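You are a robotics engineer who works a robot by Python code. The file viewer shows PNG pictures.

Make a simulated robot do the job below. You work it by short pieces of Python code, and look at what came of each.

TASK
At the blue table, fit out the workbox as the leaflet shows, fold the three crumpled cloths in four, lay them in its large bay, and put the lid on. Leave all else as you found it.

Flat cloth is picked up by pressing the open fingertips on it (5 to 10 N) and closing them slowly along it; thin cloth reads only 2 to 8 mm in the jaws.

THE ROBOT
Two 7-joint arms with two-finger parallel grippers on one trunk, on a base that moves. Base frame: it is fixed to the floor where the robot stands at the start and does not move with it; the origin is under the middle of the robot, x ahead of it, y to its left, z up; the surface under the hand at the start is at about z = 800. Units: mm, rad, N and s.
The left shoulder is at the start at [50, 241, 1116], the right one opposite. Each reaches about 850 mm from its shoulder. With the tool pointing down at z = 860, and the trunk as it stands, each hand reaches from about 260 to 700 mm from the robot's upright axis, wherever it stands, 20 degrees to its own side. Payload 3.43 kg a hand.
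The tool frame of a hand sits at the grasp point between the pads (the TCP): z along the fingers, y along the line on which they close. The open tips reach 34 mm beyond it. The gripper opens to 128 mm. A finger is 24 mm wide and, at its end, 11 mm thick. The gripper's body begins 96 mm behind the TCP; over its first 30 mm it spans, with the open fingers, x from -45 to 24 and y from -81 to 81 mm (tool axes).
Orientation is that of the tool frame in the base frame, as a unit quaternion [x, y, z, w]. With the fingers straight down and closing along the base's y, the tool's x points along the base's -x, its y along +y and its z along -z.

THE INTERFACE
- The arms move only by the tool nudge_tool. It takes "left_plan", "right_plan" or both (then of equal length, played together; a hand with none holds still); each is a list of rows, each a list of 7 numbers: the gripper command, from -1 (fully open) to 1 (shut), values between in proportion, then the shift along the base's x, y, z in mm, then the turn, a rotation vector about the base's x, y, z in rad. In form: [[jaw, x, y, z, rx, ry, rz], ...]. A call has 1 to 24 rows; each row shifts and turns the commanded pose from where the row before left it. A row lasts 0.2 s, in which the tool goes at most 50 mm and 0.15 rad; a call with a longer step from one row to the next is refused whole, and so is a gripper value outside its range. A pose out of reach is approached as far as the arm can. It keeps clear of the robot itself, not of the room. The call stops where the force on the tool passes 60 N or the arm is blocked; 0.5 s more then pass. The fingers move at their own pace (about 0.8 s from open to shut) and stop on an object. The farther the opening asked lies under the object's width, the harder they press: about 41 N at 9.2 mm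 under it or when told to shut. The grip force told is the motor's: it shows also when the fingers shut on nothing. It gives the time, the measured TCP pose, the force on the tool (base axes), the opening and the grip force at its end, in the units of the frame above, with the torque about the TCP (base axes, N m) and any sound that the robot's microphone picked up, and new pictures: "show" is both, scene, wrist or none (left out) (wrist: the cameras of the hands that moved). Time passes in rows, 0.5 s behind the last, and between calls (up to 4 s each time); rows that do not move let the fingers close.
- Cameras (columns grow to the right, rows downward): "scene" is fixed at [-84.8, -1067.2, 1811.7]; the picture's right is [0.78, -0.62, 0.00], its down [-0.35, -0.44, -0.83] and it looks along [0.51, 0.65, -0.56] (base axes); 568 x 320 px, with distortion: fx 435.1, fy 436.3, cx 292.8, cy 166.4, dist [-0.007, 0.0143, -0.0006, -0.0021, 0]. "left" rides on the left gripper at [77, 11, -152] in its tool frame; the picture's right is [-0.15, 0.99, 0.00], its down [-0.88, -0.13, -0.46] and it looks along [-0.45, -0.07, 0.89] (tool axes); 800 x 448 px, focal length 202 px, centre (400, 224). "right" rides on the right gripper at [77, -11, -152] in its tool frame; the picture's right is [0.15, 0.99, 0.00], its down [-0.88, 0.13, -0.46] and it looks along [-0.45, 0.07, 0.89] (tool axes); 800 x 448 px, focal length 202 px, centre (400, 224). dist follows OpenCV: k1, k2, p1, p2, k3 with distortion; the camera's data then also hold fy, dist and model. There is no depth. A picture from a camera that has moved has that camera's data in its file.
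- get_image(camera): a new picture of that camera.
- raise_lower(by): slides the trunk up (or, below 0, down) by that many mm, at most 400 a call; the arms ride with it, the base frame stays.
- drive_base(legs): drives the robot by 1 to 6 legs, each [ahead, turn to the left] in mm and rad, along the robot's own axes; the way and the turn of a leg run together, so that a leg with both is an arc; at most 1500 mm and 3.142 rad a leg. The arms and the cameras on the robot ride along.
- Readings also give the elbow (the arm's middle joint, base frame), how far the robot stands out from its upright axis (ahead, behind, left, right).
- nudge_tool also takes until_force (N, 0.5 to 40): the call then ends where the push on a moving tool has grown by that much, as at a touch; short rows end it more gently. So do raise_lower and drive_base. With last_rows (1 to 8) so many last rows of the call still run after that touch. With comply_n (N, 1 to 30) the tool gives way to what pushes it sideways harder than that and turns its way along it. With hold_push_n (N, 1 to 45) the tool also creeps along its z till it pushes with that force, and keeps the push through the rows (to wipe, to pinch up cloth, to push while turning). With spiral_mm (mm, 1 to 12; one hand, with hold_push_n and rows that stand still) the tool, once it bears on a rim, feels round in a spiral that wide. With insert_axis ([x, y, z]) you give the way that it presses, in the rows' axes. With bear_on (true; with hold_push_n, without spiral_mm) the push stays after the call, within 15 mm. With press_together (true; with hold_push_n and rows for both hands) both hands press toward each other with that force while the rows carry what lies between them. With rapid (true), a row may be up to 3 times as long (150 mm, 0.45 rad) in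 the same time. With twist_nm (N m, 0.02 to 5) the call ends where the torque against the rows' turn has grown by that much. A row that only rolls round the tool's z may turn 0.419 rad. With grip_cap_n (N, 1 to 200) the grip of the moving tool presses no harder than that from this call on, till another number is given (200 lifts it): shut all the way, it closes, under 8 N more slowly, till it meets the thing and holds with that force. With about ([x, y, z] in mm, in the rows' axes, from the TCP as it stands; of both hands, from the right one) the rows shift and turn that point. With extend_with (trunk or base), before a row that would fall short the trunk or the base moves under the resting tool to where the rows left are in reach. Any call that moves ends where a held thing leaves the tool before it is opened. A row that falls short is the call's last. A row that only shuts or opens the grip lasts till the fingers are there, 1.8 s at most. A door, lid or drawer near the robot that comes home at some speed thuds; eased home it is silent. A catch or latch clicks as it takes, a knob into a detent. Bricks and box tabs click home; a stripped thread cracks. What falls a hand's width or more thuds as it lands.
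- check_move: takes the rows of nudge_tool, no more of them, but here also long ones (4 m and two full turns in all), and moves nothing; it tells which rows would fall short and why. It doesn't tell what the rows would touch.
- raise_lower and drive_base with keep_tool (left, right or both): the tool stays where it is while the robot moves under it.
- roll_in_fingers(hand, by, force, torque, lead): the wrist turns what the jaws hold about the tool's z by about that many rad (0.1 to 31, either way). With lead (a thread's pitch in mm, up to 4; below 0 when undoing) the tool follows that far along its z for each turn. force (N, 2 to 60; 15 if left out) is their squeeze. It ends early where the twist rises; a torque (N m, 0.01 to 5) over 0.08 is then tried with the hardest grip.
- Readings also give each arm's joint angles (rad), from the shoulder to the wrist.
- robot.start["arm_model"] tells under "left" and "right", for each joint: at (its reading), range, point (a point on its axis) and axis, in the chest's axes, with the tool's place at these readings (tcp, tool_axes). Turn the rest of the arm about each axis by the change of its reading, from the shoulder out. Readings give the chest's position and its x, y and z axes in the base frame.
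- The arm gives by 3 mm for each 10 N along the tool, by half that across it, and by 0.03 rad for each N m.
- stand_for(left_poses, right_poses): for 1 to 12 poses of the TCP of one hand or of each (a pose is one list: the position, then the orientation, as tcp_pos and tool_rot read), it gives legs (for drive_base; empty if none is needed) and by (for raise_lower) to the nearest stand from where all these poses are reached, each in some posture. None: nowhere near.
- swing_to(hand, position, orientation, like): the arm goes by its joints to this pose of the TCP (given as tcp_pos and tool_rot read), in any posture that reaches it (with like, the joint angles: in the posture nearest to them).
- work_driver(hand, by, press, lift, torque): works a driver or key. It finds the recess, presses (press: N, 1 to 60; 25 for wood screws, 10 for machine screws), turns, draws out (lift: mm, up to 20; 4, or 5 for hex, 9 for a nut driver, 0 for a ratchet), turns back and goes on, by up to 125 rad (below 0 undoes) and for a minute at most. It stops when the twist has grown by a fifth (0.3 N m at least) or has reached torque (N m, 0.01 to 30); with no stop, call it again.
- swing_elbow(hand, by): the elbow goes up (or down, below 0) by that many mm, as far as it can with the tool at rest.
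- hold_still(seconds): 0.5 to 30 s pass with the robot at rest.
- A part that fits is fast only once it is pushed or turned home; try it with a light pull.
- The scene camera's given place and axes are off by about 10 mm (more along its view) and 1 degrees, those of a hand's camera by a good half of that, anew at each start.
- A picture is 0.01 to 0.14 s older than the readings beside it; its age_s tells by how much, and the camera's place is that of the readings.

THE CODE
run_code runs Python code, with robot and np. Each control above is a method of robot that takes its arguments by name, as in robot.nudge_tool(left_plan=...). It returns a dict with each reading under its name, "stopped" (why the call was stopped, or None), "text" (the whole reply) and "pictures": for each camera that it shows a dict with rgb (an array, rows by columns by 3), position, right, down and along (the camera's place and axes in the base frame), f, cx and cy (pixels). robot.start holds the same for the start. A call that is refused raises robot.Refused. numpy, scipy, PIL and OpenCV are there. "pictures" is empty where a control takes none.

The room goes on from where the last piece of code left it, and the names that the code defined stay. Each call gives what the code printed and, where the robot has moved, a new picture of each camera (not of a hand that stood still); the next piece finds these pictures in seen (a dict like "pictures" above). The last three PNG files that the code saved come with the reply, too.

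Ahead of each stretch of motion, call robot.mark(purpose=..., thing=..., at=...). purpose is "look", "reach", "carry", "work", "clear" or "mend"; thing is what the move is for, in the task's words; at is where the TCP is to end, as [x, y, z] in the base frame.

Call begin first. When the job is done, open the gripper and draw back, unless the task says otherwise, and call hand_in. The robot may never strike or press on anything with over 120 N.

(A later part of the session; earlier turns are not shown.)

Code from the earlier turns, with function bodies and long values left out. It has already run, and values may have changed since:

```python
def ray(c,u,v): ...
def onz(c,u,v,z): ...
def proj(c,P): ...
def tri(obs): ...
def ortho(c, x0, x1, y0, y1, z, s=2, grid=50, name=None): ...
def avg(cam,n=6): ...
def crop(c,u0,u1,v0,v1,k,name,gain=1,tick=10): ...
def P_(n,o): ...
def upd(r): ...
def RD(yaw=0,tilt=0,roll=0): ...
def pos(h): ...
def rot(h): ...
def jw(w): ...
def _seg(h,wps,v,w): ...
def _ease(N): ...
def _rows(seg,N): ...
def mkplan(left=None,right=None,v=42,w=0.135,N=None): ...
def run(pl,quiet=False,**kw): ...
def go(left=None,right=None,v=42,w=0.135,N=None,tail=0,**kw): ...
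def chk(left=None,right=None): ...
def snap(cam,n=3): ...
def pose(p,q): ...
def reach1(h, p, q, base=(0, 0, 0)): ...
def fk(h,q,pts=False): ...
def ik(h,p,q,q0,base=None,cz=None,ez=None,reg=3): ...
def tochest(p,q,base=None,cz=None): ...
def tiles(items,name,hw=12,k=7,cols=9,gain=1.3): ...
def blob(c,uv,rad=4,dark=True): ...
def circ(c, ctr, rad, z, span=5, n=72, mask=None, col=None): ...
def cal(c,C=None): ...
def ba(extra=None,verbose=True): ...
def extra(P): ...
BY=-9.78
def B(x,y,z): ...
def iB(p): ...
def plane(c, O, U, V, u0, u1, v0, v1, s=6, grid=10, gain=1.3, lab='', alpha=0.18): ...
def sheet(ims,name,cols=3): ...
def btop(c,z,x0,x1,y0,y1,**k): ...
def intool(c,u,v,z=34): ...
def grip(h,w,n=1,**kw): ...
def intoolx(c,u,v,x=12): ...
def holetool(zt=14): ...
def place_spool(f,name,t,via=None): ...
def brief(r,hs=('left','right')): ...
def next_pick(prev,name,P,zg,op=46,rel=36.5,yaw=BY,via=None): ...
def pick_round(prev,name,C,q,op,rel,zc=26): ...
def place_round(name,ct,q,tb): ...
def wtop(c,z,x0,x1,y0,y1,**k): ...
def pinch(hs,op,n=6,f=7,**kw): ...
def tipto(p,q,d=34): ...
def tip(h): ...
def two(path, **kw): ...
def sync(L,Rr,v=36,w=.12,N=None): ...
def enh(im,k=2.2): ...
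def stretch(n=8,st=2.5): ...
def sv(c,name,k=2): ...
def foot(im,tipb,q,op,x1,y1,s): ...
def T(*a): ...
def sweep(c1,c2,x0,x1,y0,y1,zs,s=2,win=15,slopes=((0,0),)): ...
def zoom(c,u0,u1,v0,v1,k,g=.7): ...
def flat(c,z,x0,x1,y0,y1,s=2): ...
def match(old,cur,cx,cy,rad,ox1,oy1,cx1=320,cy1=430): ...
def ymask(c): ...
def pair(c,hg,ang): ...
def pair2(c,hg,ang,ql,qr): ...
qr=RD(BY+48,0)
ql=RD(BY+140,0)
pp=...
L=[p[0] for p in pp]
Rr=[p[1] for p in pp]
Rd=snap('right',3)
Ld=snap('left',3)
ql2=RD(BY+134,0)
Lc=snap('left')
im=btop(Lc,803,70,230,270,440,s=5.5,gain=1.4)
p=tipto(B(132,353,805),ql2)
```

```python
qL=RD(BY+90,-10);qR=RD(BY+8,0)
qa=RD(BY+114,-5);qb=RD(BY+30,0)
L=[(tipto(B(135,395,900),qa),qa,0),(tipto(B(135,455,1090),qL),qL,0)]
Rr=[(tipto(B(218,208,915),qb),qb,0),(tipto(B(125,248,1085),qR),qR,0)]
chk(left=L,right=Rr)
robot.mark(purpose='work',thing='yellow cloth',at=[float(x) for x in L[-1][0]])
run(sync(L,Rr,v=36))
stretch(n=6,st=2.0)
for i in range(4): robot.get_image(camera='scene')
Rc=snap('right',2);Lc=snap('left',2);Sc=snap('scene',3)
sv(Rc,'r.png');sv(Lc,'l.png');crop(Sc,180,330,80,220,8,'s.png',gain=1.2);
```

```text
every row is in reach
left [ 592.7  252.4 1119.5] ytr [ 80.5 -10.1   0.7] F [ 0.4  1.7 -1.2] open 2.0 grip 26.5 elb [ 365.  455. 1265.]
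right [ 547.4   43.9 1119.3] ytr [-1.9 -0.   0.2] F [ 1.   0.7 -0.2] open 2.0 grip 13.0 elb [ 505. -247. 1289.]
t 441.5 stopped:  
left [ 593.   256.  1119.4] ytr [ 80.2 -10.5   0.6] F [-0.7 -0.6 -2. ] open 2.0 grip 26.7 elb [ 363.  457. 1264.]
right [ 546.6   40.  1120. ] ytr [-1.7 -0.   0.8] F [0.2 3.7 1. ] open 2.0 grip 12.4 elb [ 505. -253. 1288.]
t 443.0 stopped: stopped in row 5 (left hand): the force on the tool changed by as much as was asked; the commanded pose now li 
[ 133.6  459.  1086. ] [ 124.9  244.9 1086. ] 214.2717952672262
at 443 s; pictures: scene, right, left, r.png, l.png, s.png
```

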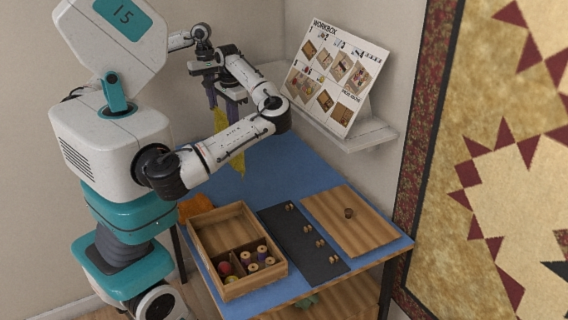

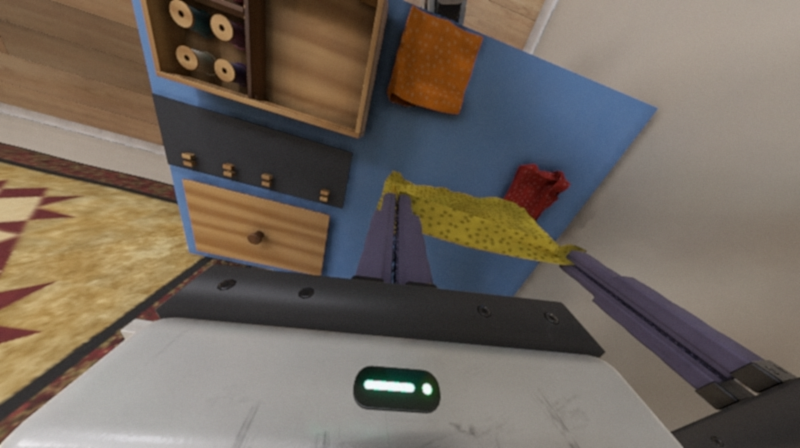

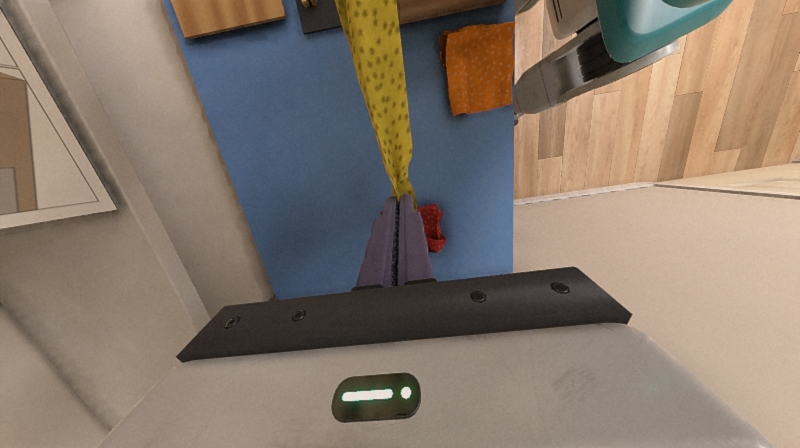

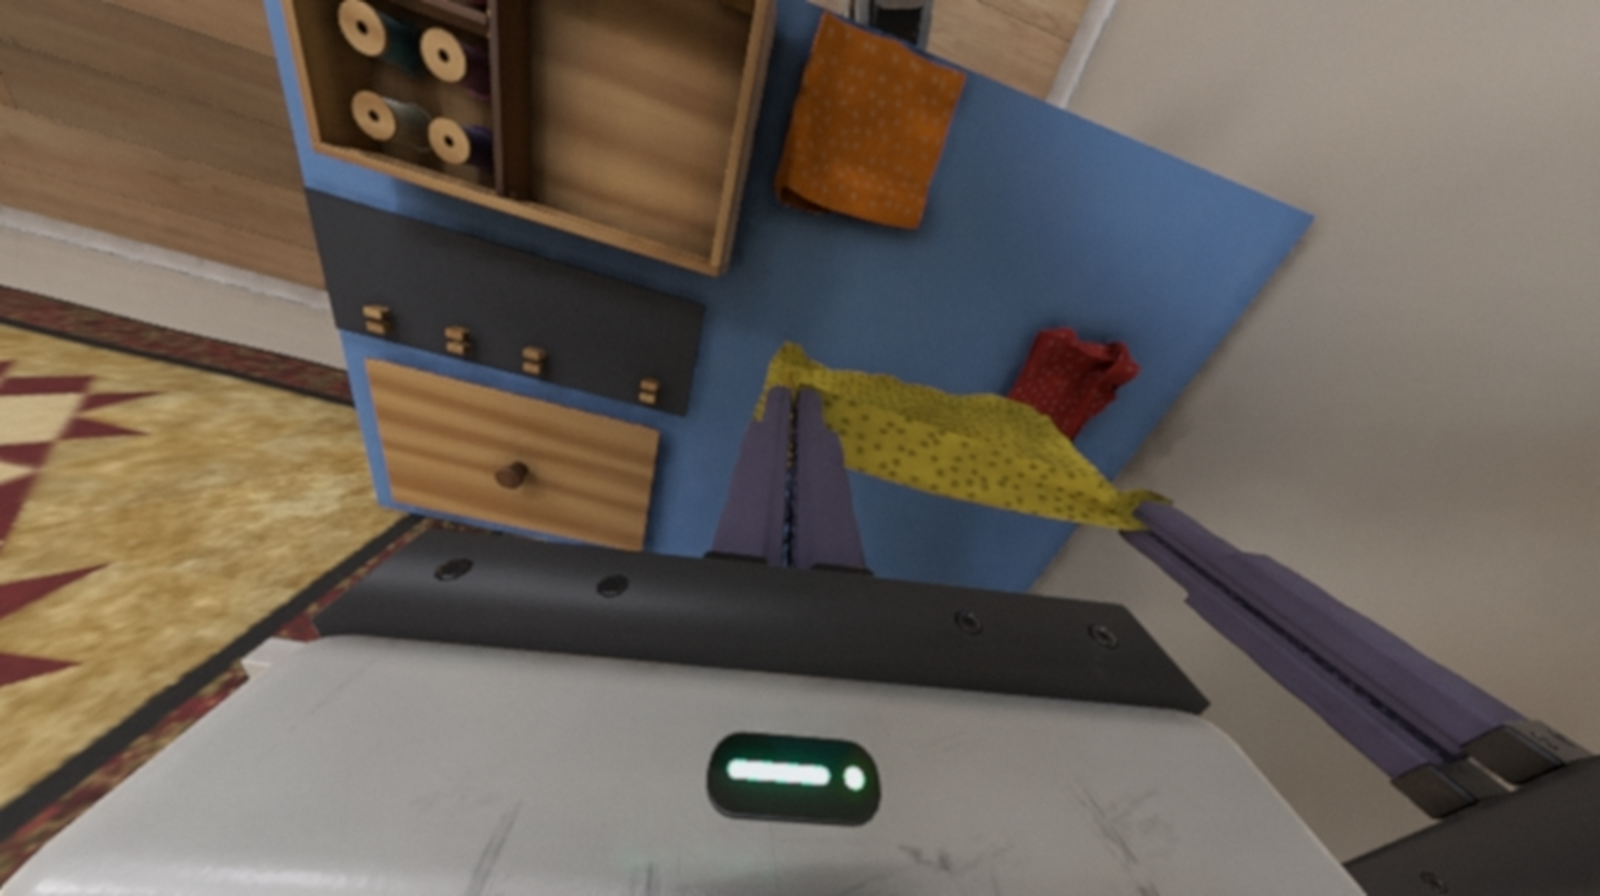

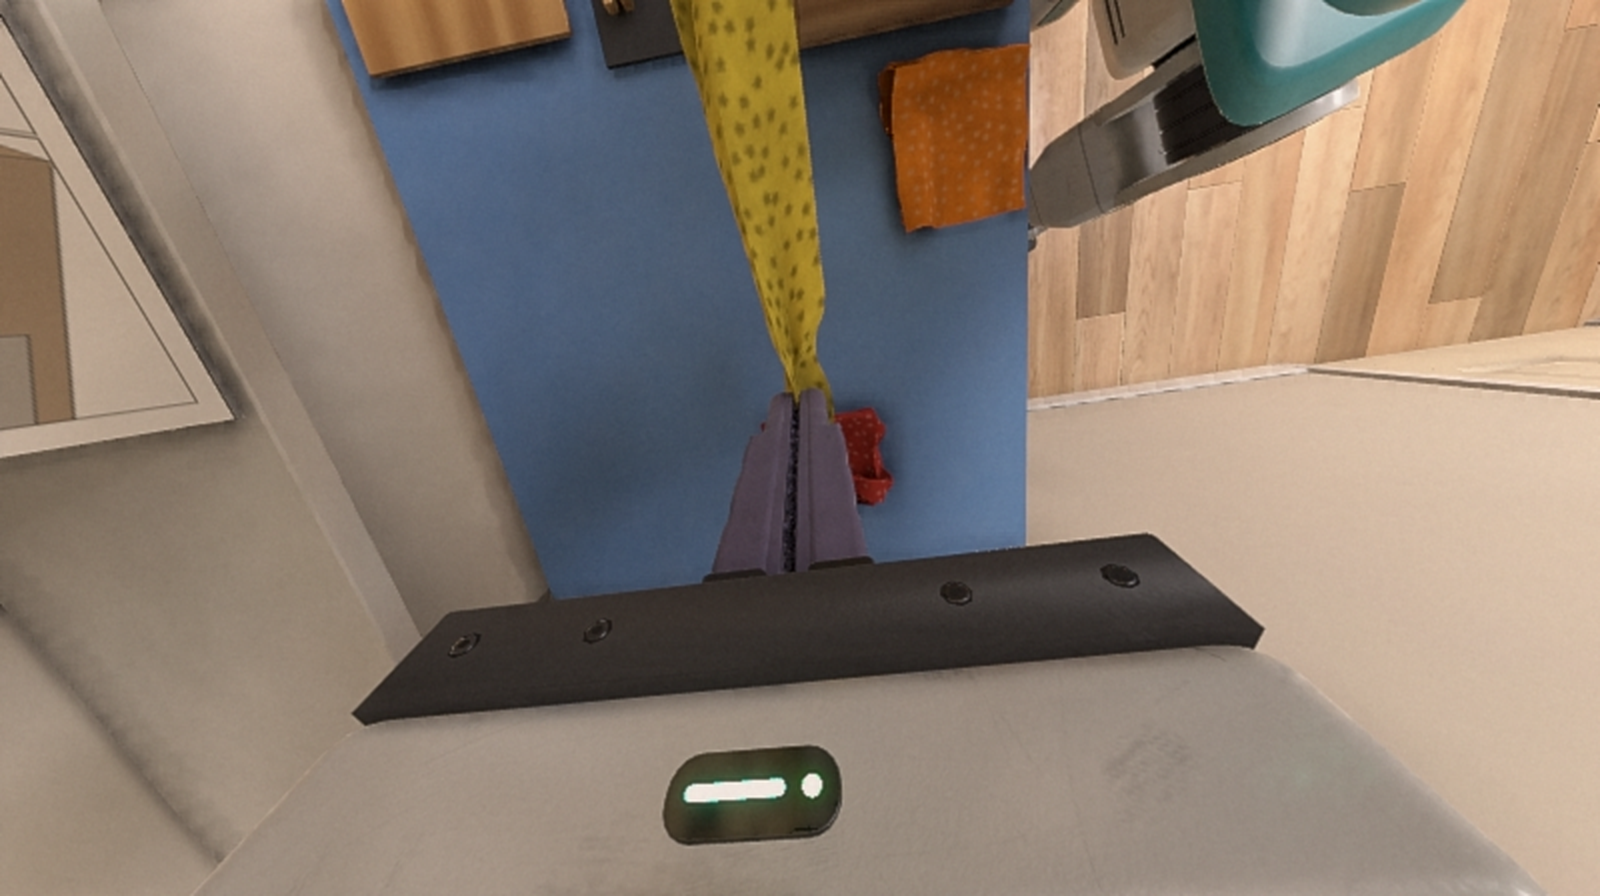

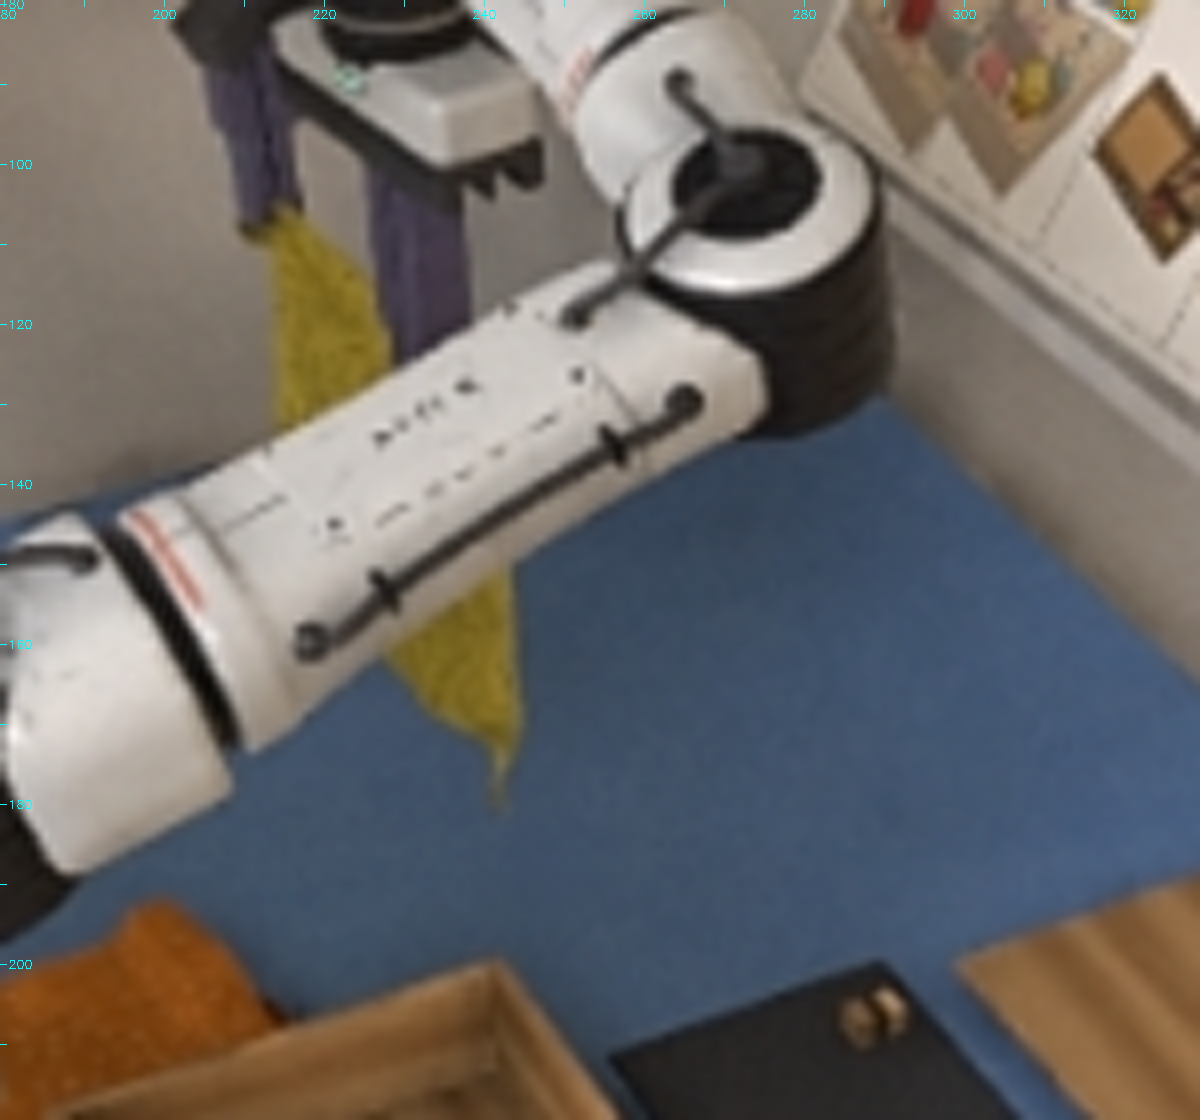

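```python
def LR(bx,z,dl=0,dr=-10,yl=458,yr=247,ql=qL,qr=qR): return (tipto(B(bx+dl,yl,z),ql),ql),(tipto(B(bx+dr,yr,z),qr),qr)
pp=[LR(62,1066),LR(44,1048),LR(60,1028),LR(106,1002),LR(250,880)]
L=[p[0] for p in pp];Rr=[p[1] for p in pp]
chk(left=L,right=Rr)
robot.mark(purpose='work',thing='yellow cloth',at=[float(x) for x in L[-1][0]])
run(sync(L,Rr,v=28))
Rd=snap('right',3);Ld=snap('left',3);Sd=snap('scene',3)
sheet([btop(Ld,802,30,300,190,520,s=2.8,gain=1.4),btop(Rd,802,30,300,190,520,s=2.8,gain=1.4)],'a.png',2)
sv(Rd,'r.png')
```

```text
every row is in reach
left [707.3 235.3 913.4] ytr [80.3 -9.6 -0.2] F [-0.9  0.3 -2. ] open 2.0 grip 26.4 elb [ 426.  358. 1172.]
right [660.1  22.2 913.2] ytr [-1.6 -0.3 -0.8] F [ 0.6  1.7 -0.1] open 2.0 grip 12.5 elb [ 515. -234. 1186.]
t 446.9 stopped:
at 447 s; pictures: scene, right, left, a.png, r.png
```

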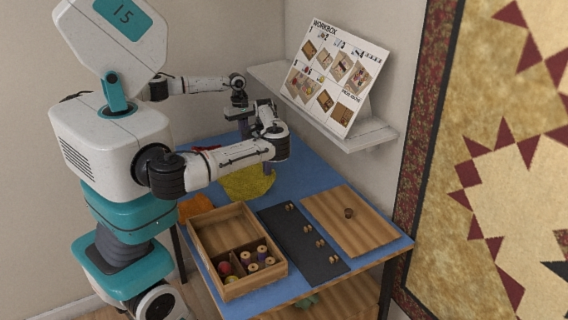

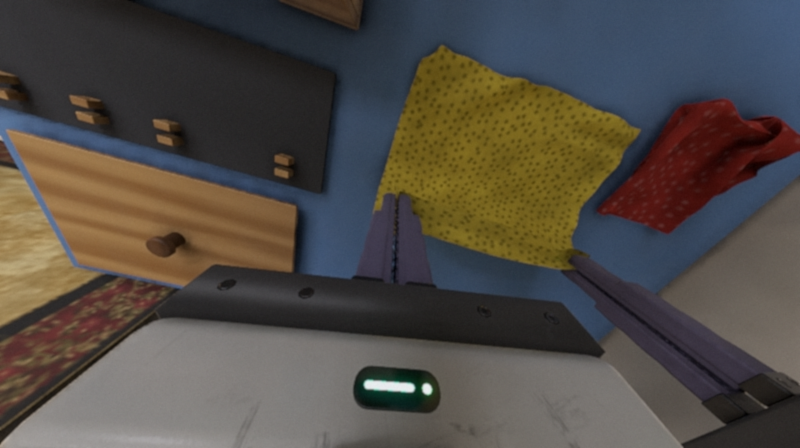

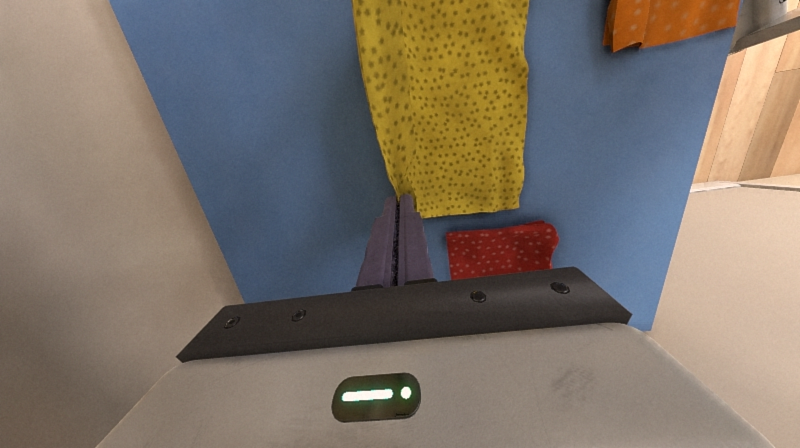

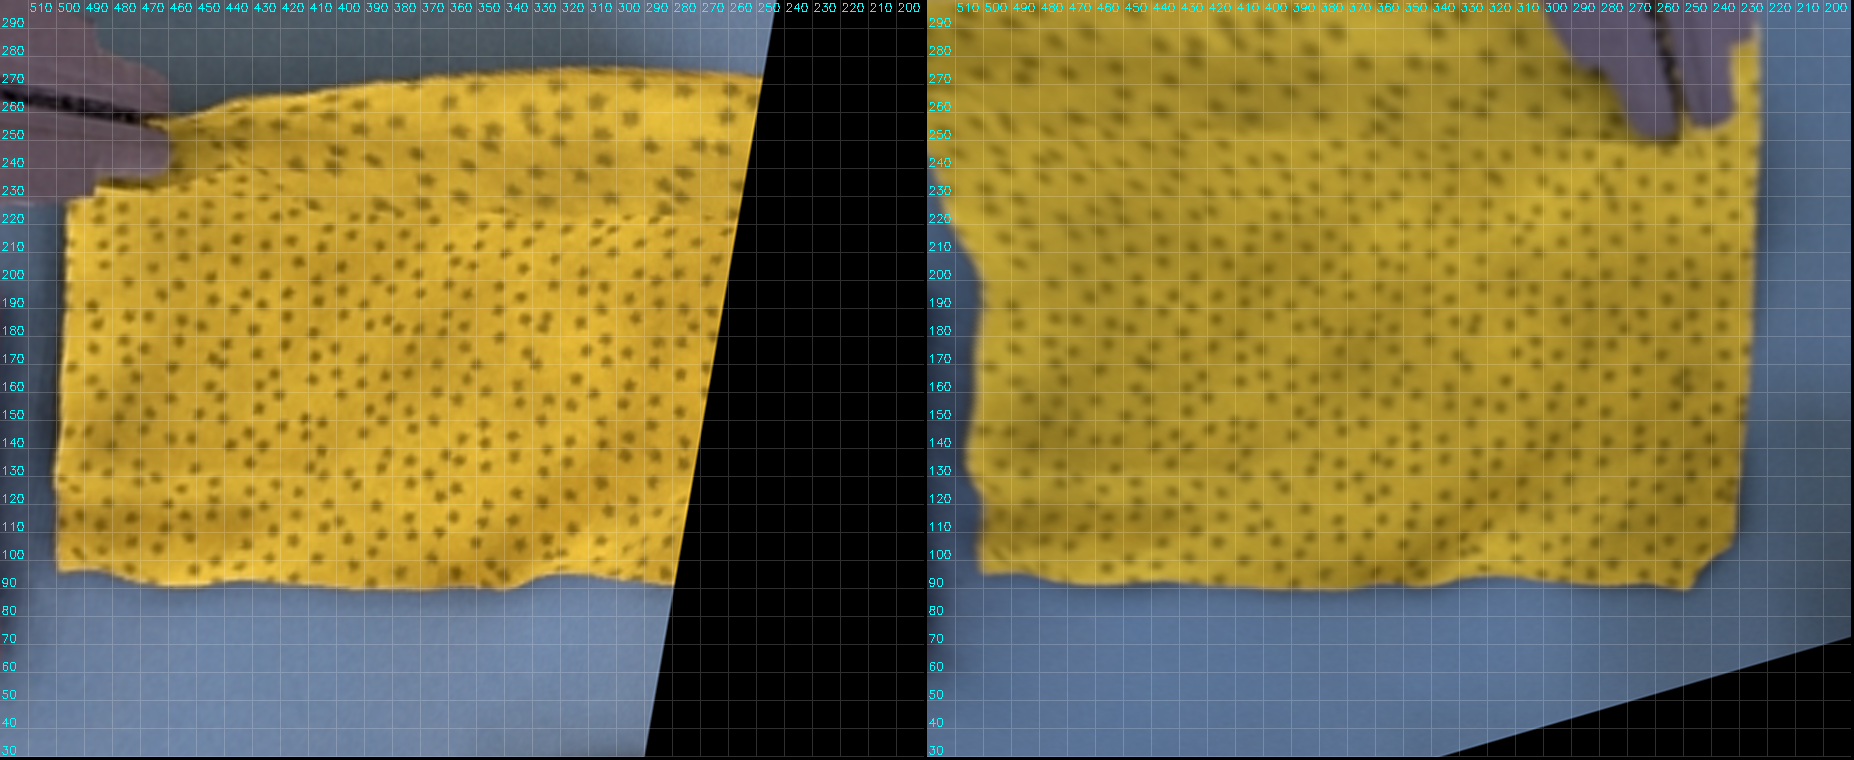

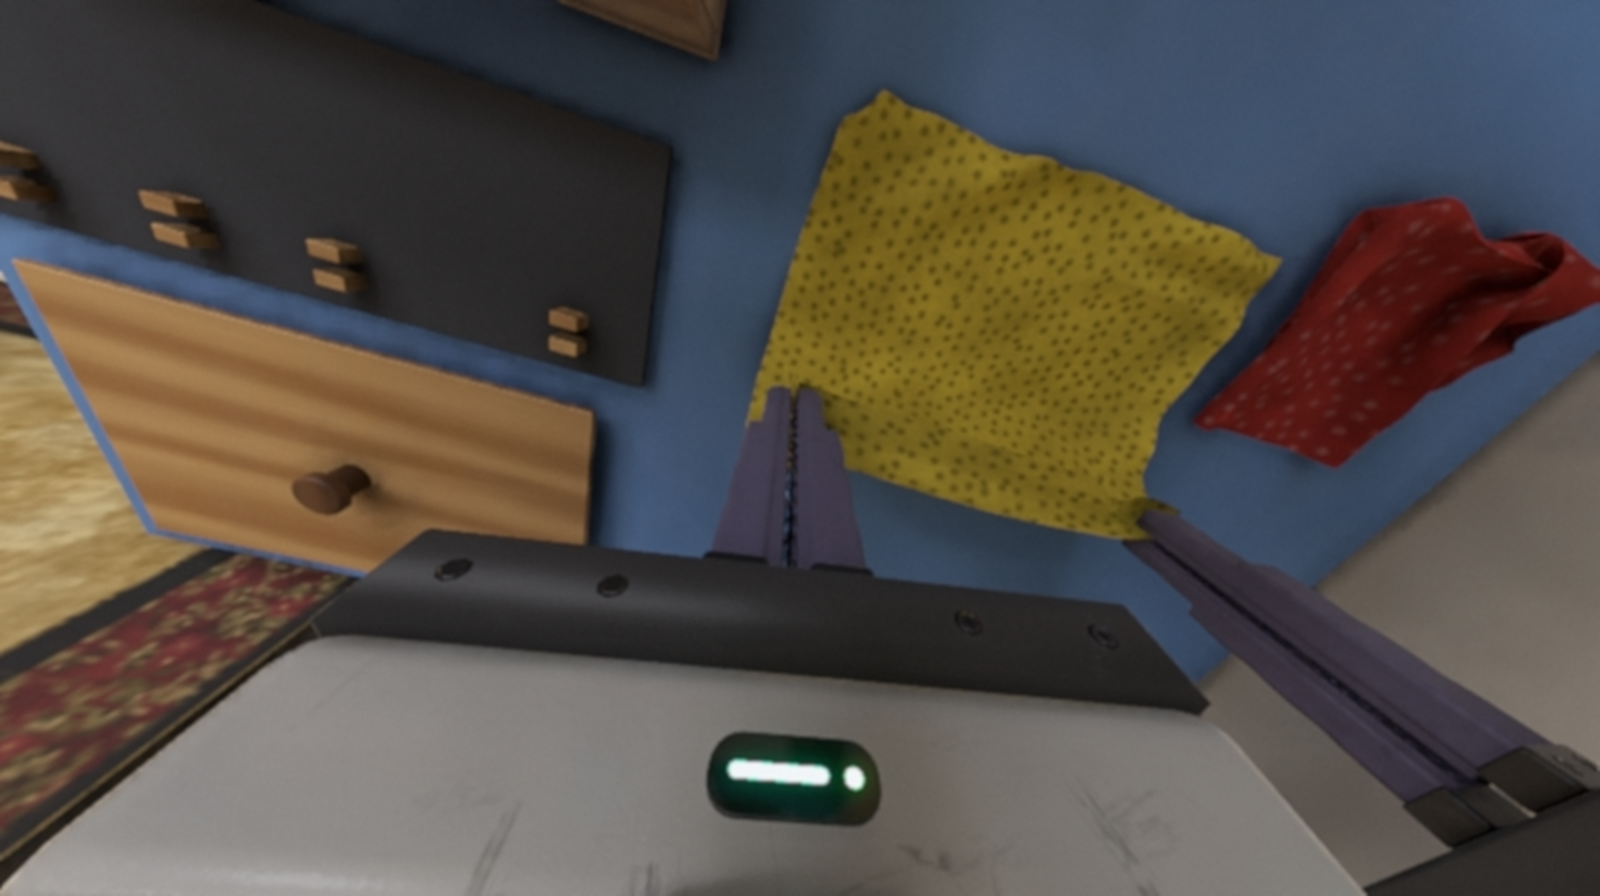

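```python
qL2=RD(BY+88,-4);qR2=RD(BY+2,0,0)
pp=[LR(228,888,0,-11,462,251),LR(186,884,0,-14,468,257),LR(148,858,0,-17,474,263,qL2,qR2),LR(126,824,0,-18,477,266,qL2,qR2)]
L=[p[0] for p in pp];Rr=[p[1] for p in pp]
chk(left=L,right=Rr)
robot.mark(purpose='work',thing='yellow cloth',at=[float(x) for x in L[-1][0]])
run(sync(L,Rr,v=24))
Rd=snap('right',3);Ld=snap('left',3)
sheet([btop(Ld,802,50,260,190,520,s=2.8,gain=1.4),btop(Rd,802,50,260,190,520,s=2.8,gain=1.4)],'a.png',2)
sv(Ld,'l.png');sv(Rd,'r.png')
```

```text
every row is in reach
left [588.1 271.6 857.8] ytr [78.3 -4.1 -0.1] F [-1.   1.8 -1.2] open 2.0 grip 26.2 elb [ 356.  464. 1158.]
right [533.6  65.1 858.2] ytr [-7.8  0.4 -0.1] F [-0.5  1.6  0.3] open 2.0 grip 12.6 elb [ 511. -228. 1156.]
t 449.0 stopped:
at 449 s; pictures: scene, right, left, a.png, l.png, r.png
```

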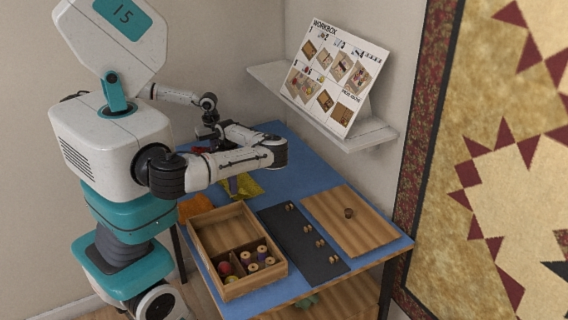

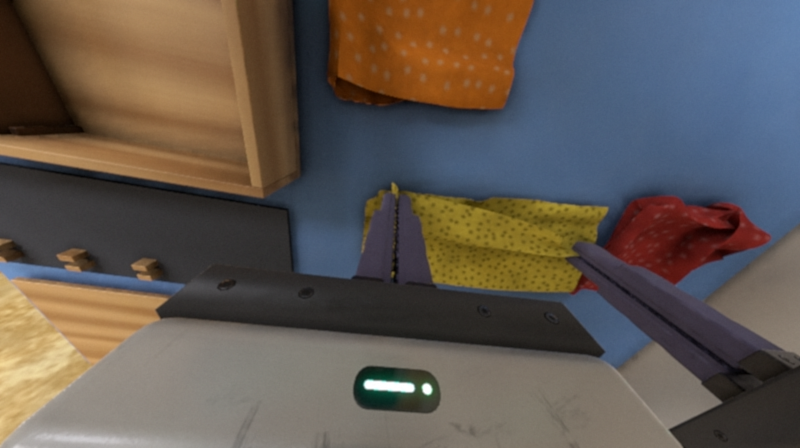

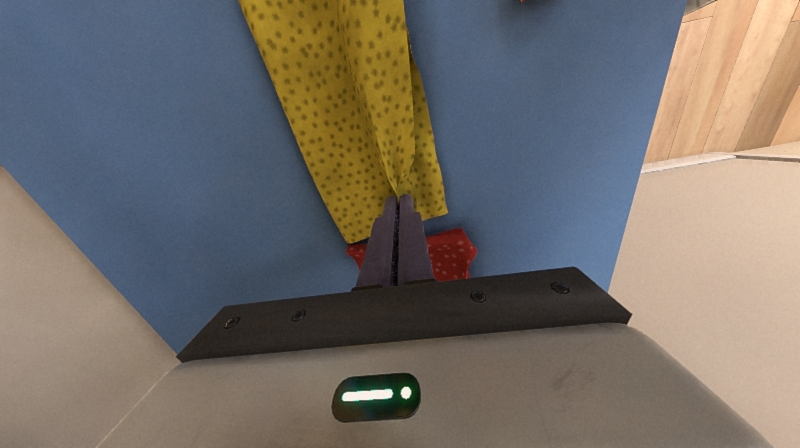

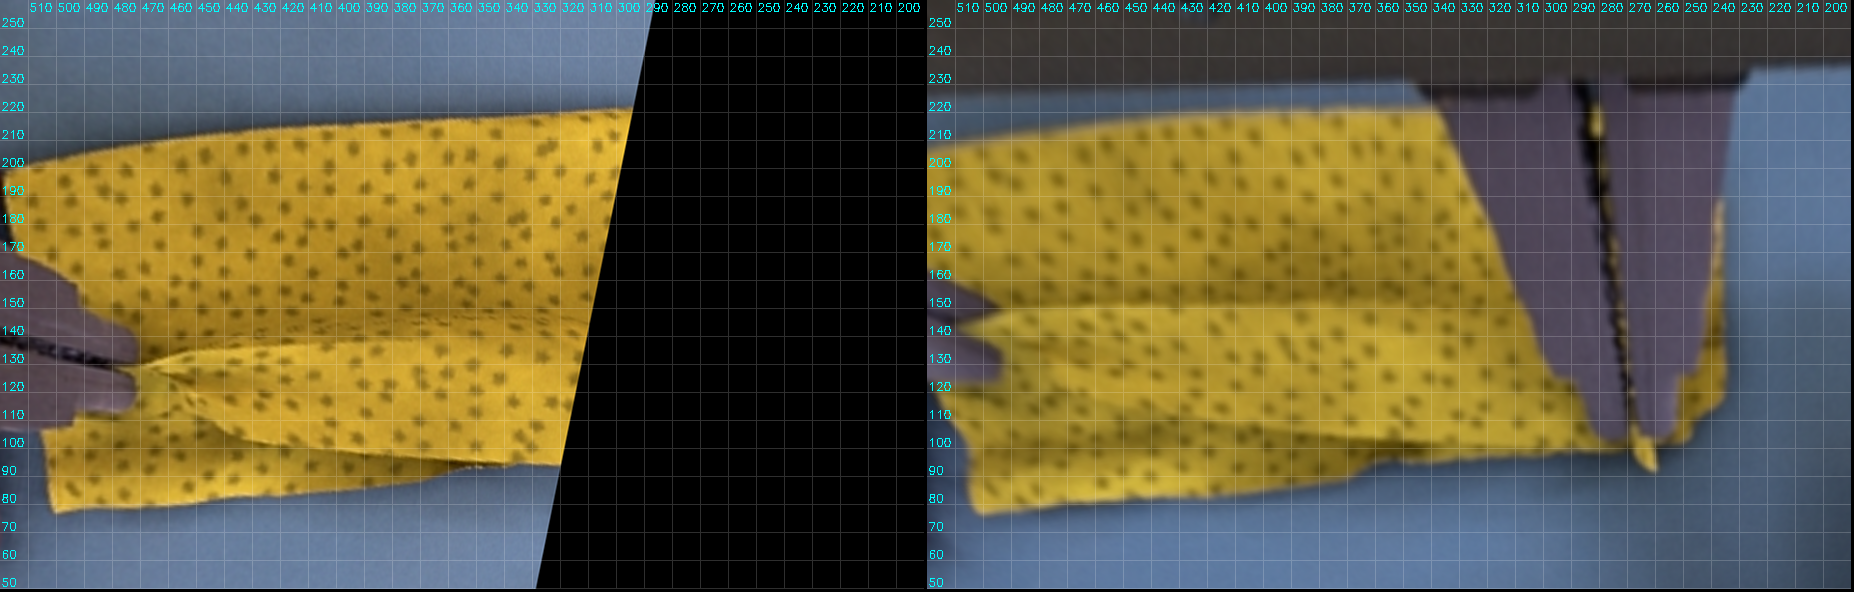

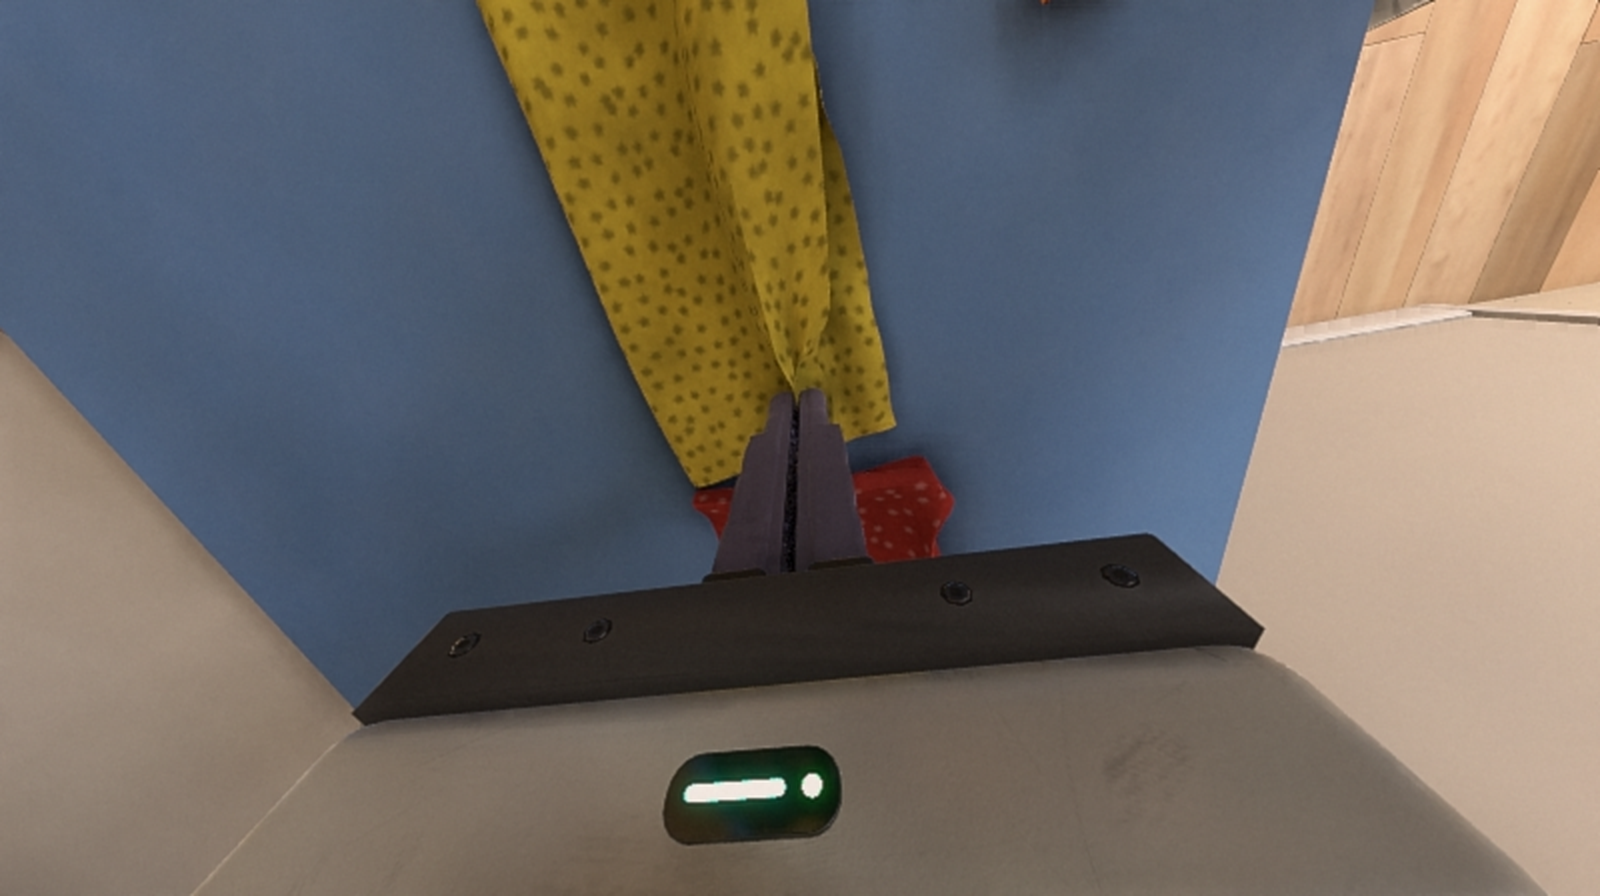

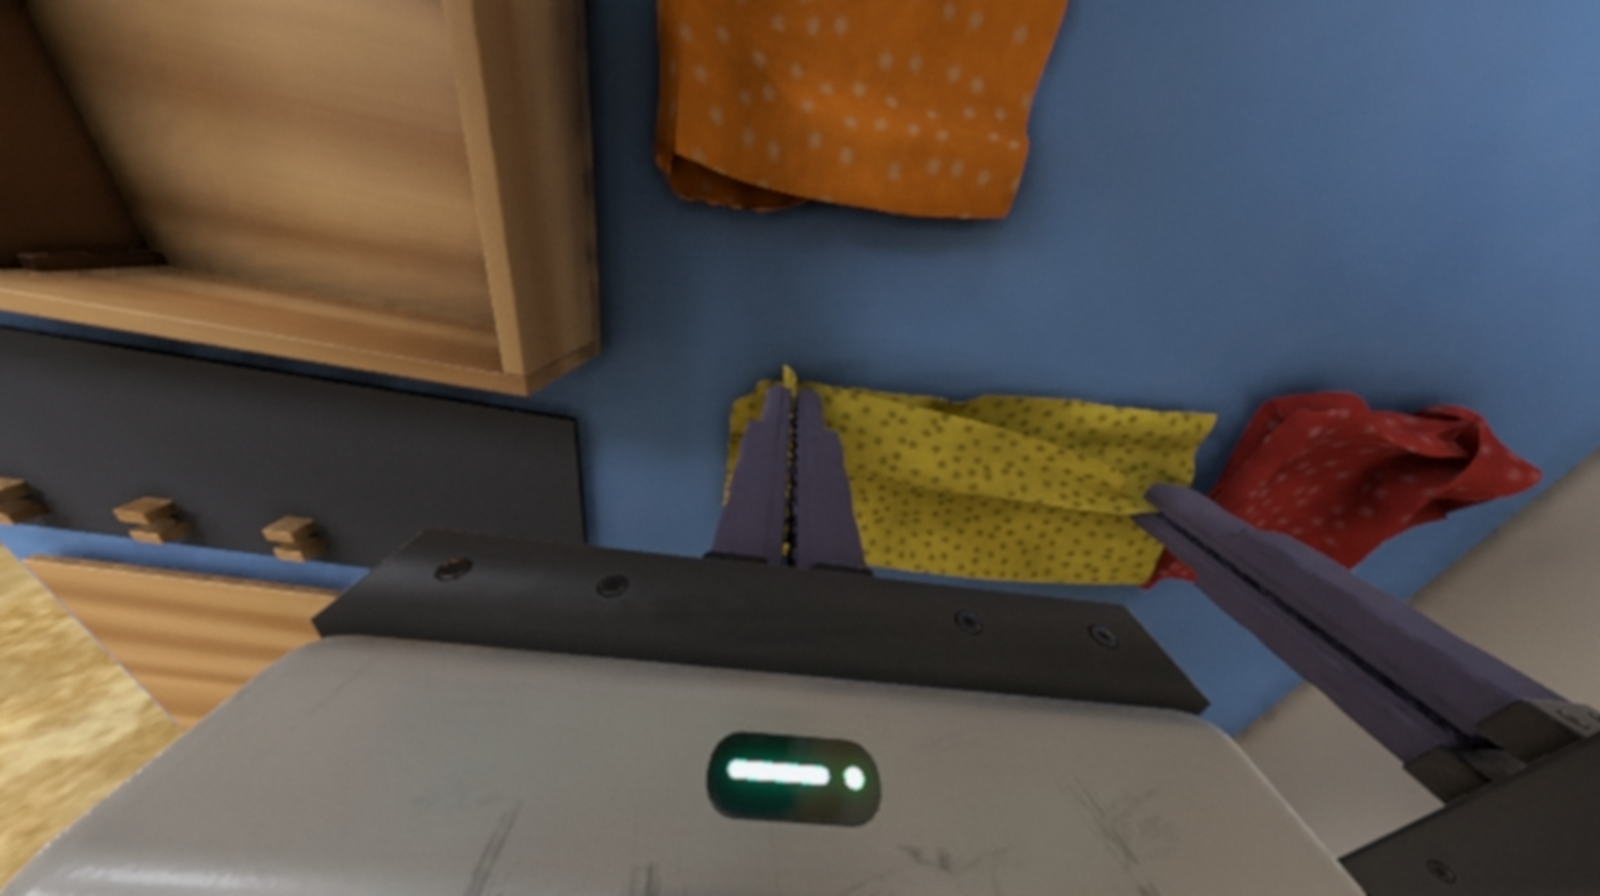

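```python
import inspect
La=snap('left');Ra=snap('right');Sa=snap('scene')
sv(La,'a.png',2);sv(Ra,'b.png',2)
print(iB(tip('left')),iB(tip('right')))
i1=btop(La,802,20,300,180,680,s=2);i2=btop(Ra,802,20,300,180,680,s=2)
print(type(i1),getattr(i1,'shape',None))
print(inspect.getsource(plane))
sheet([np.asarray(i1),np.asarray(i2)],'c.png',1)
```

```text
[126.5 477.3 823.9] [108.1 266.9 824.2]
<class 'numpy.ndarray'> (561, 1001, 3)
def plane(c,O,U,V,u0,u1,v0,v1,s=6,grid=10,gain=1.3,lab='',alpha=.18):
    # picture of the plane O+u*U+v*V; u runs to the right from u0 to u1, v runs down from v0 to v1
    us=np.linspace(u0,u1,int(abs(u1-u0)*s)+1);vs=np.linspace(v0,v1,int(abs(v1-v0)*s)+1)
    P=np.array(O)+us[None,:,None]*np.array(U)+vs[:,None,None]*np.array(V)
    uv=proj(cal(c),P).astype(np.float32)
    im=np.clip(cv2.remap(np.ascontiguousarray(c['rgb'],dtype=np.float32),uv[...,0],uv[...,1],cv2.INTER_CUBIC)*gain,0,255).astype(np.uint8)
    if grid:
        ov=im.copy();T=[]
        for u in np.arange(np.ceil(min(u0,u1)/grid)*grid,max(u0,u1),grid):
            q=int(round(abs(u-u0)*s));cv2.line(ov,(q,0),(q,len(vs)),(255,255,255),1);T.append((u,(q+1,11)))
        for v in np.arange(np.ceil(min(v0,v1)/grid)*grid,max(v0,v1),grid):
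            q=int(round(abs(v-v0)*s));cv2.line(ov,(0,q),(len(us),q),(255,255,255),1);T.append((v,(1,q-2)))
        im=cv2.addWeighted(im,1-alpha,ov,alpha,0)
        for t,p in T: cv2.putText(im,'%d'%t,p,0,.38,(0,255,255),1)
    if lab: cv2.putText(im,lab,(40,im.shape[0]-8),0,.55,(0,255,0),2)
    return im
at 449 s; pictures: a.png, b.png, c.png
```

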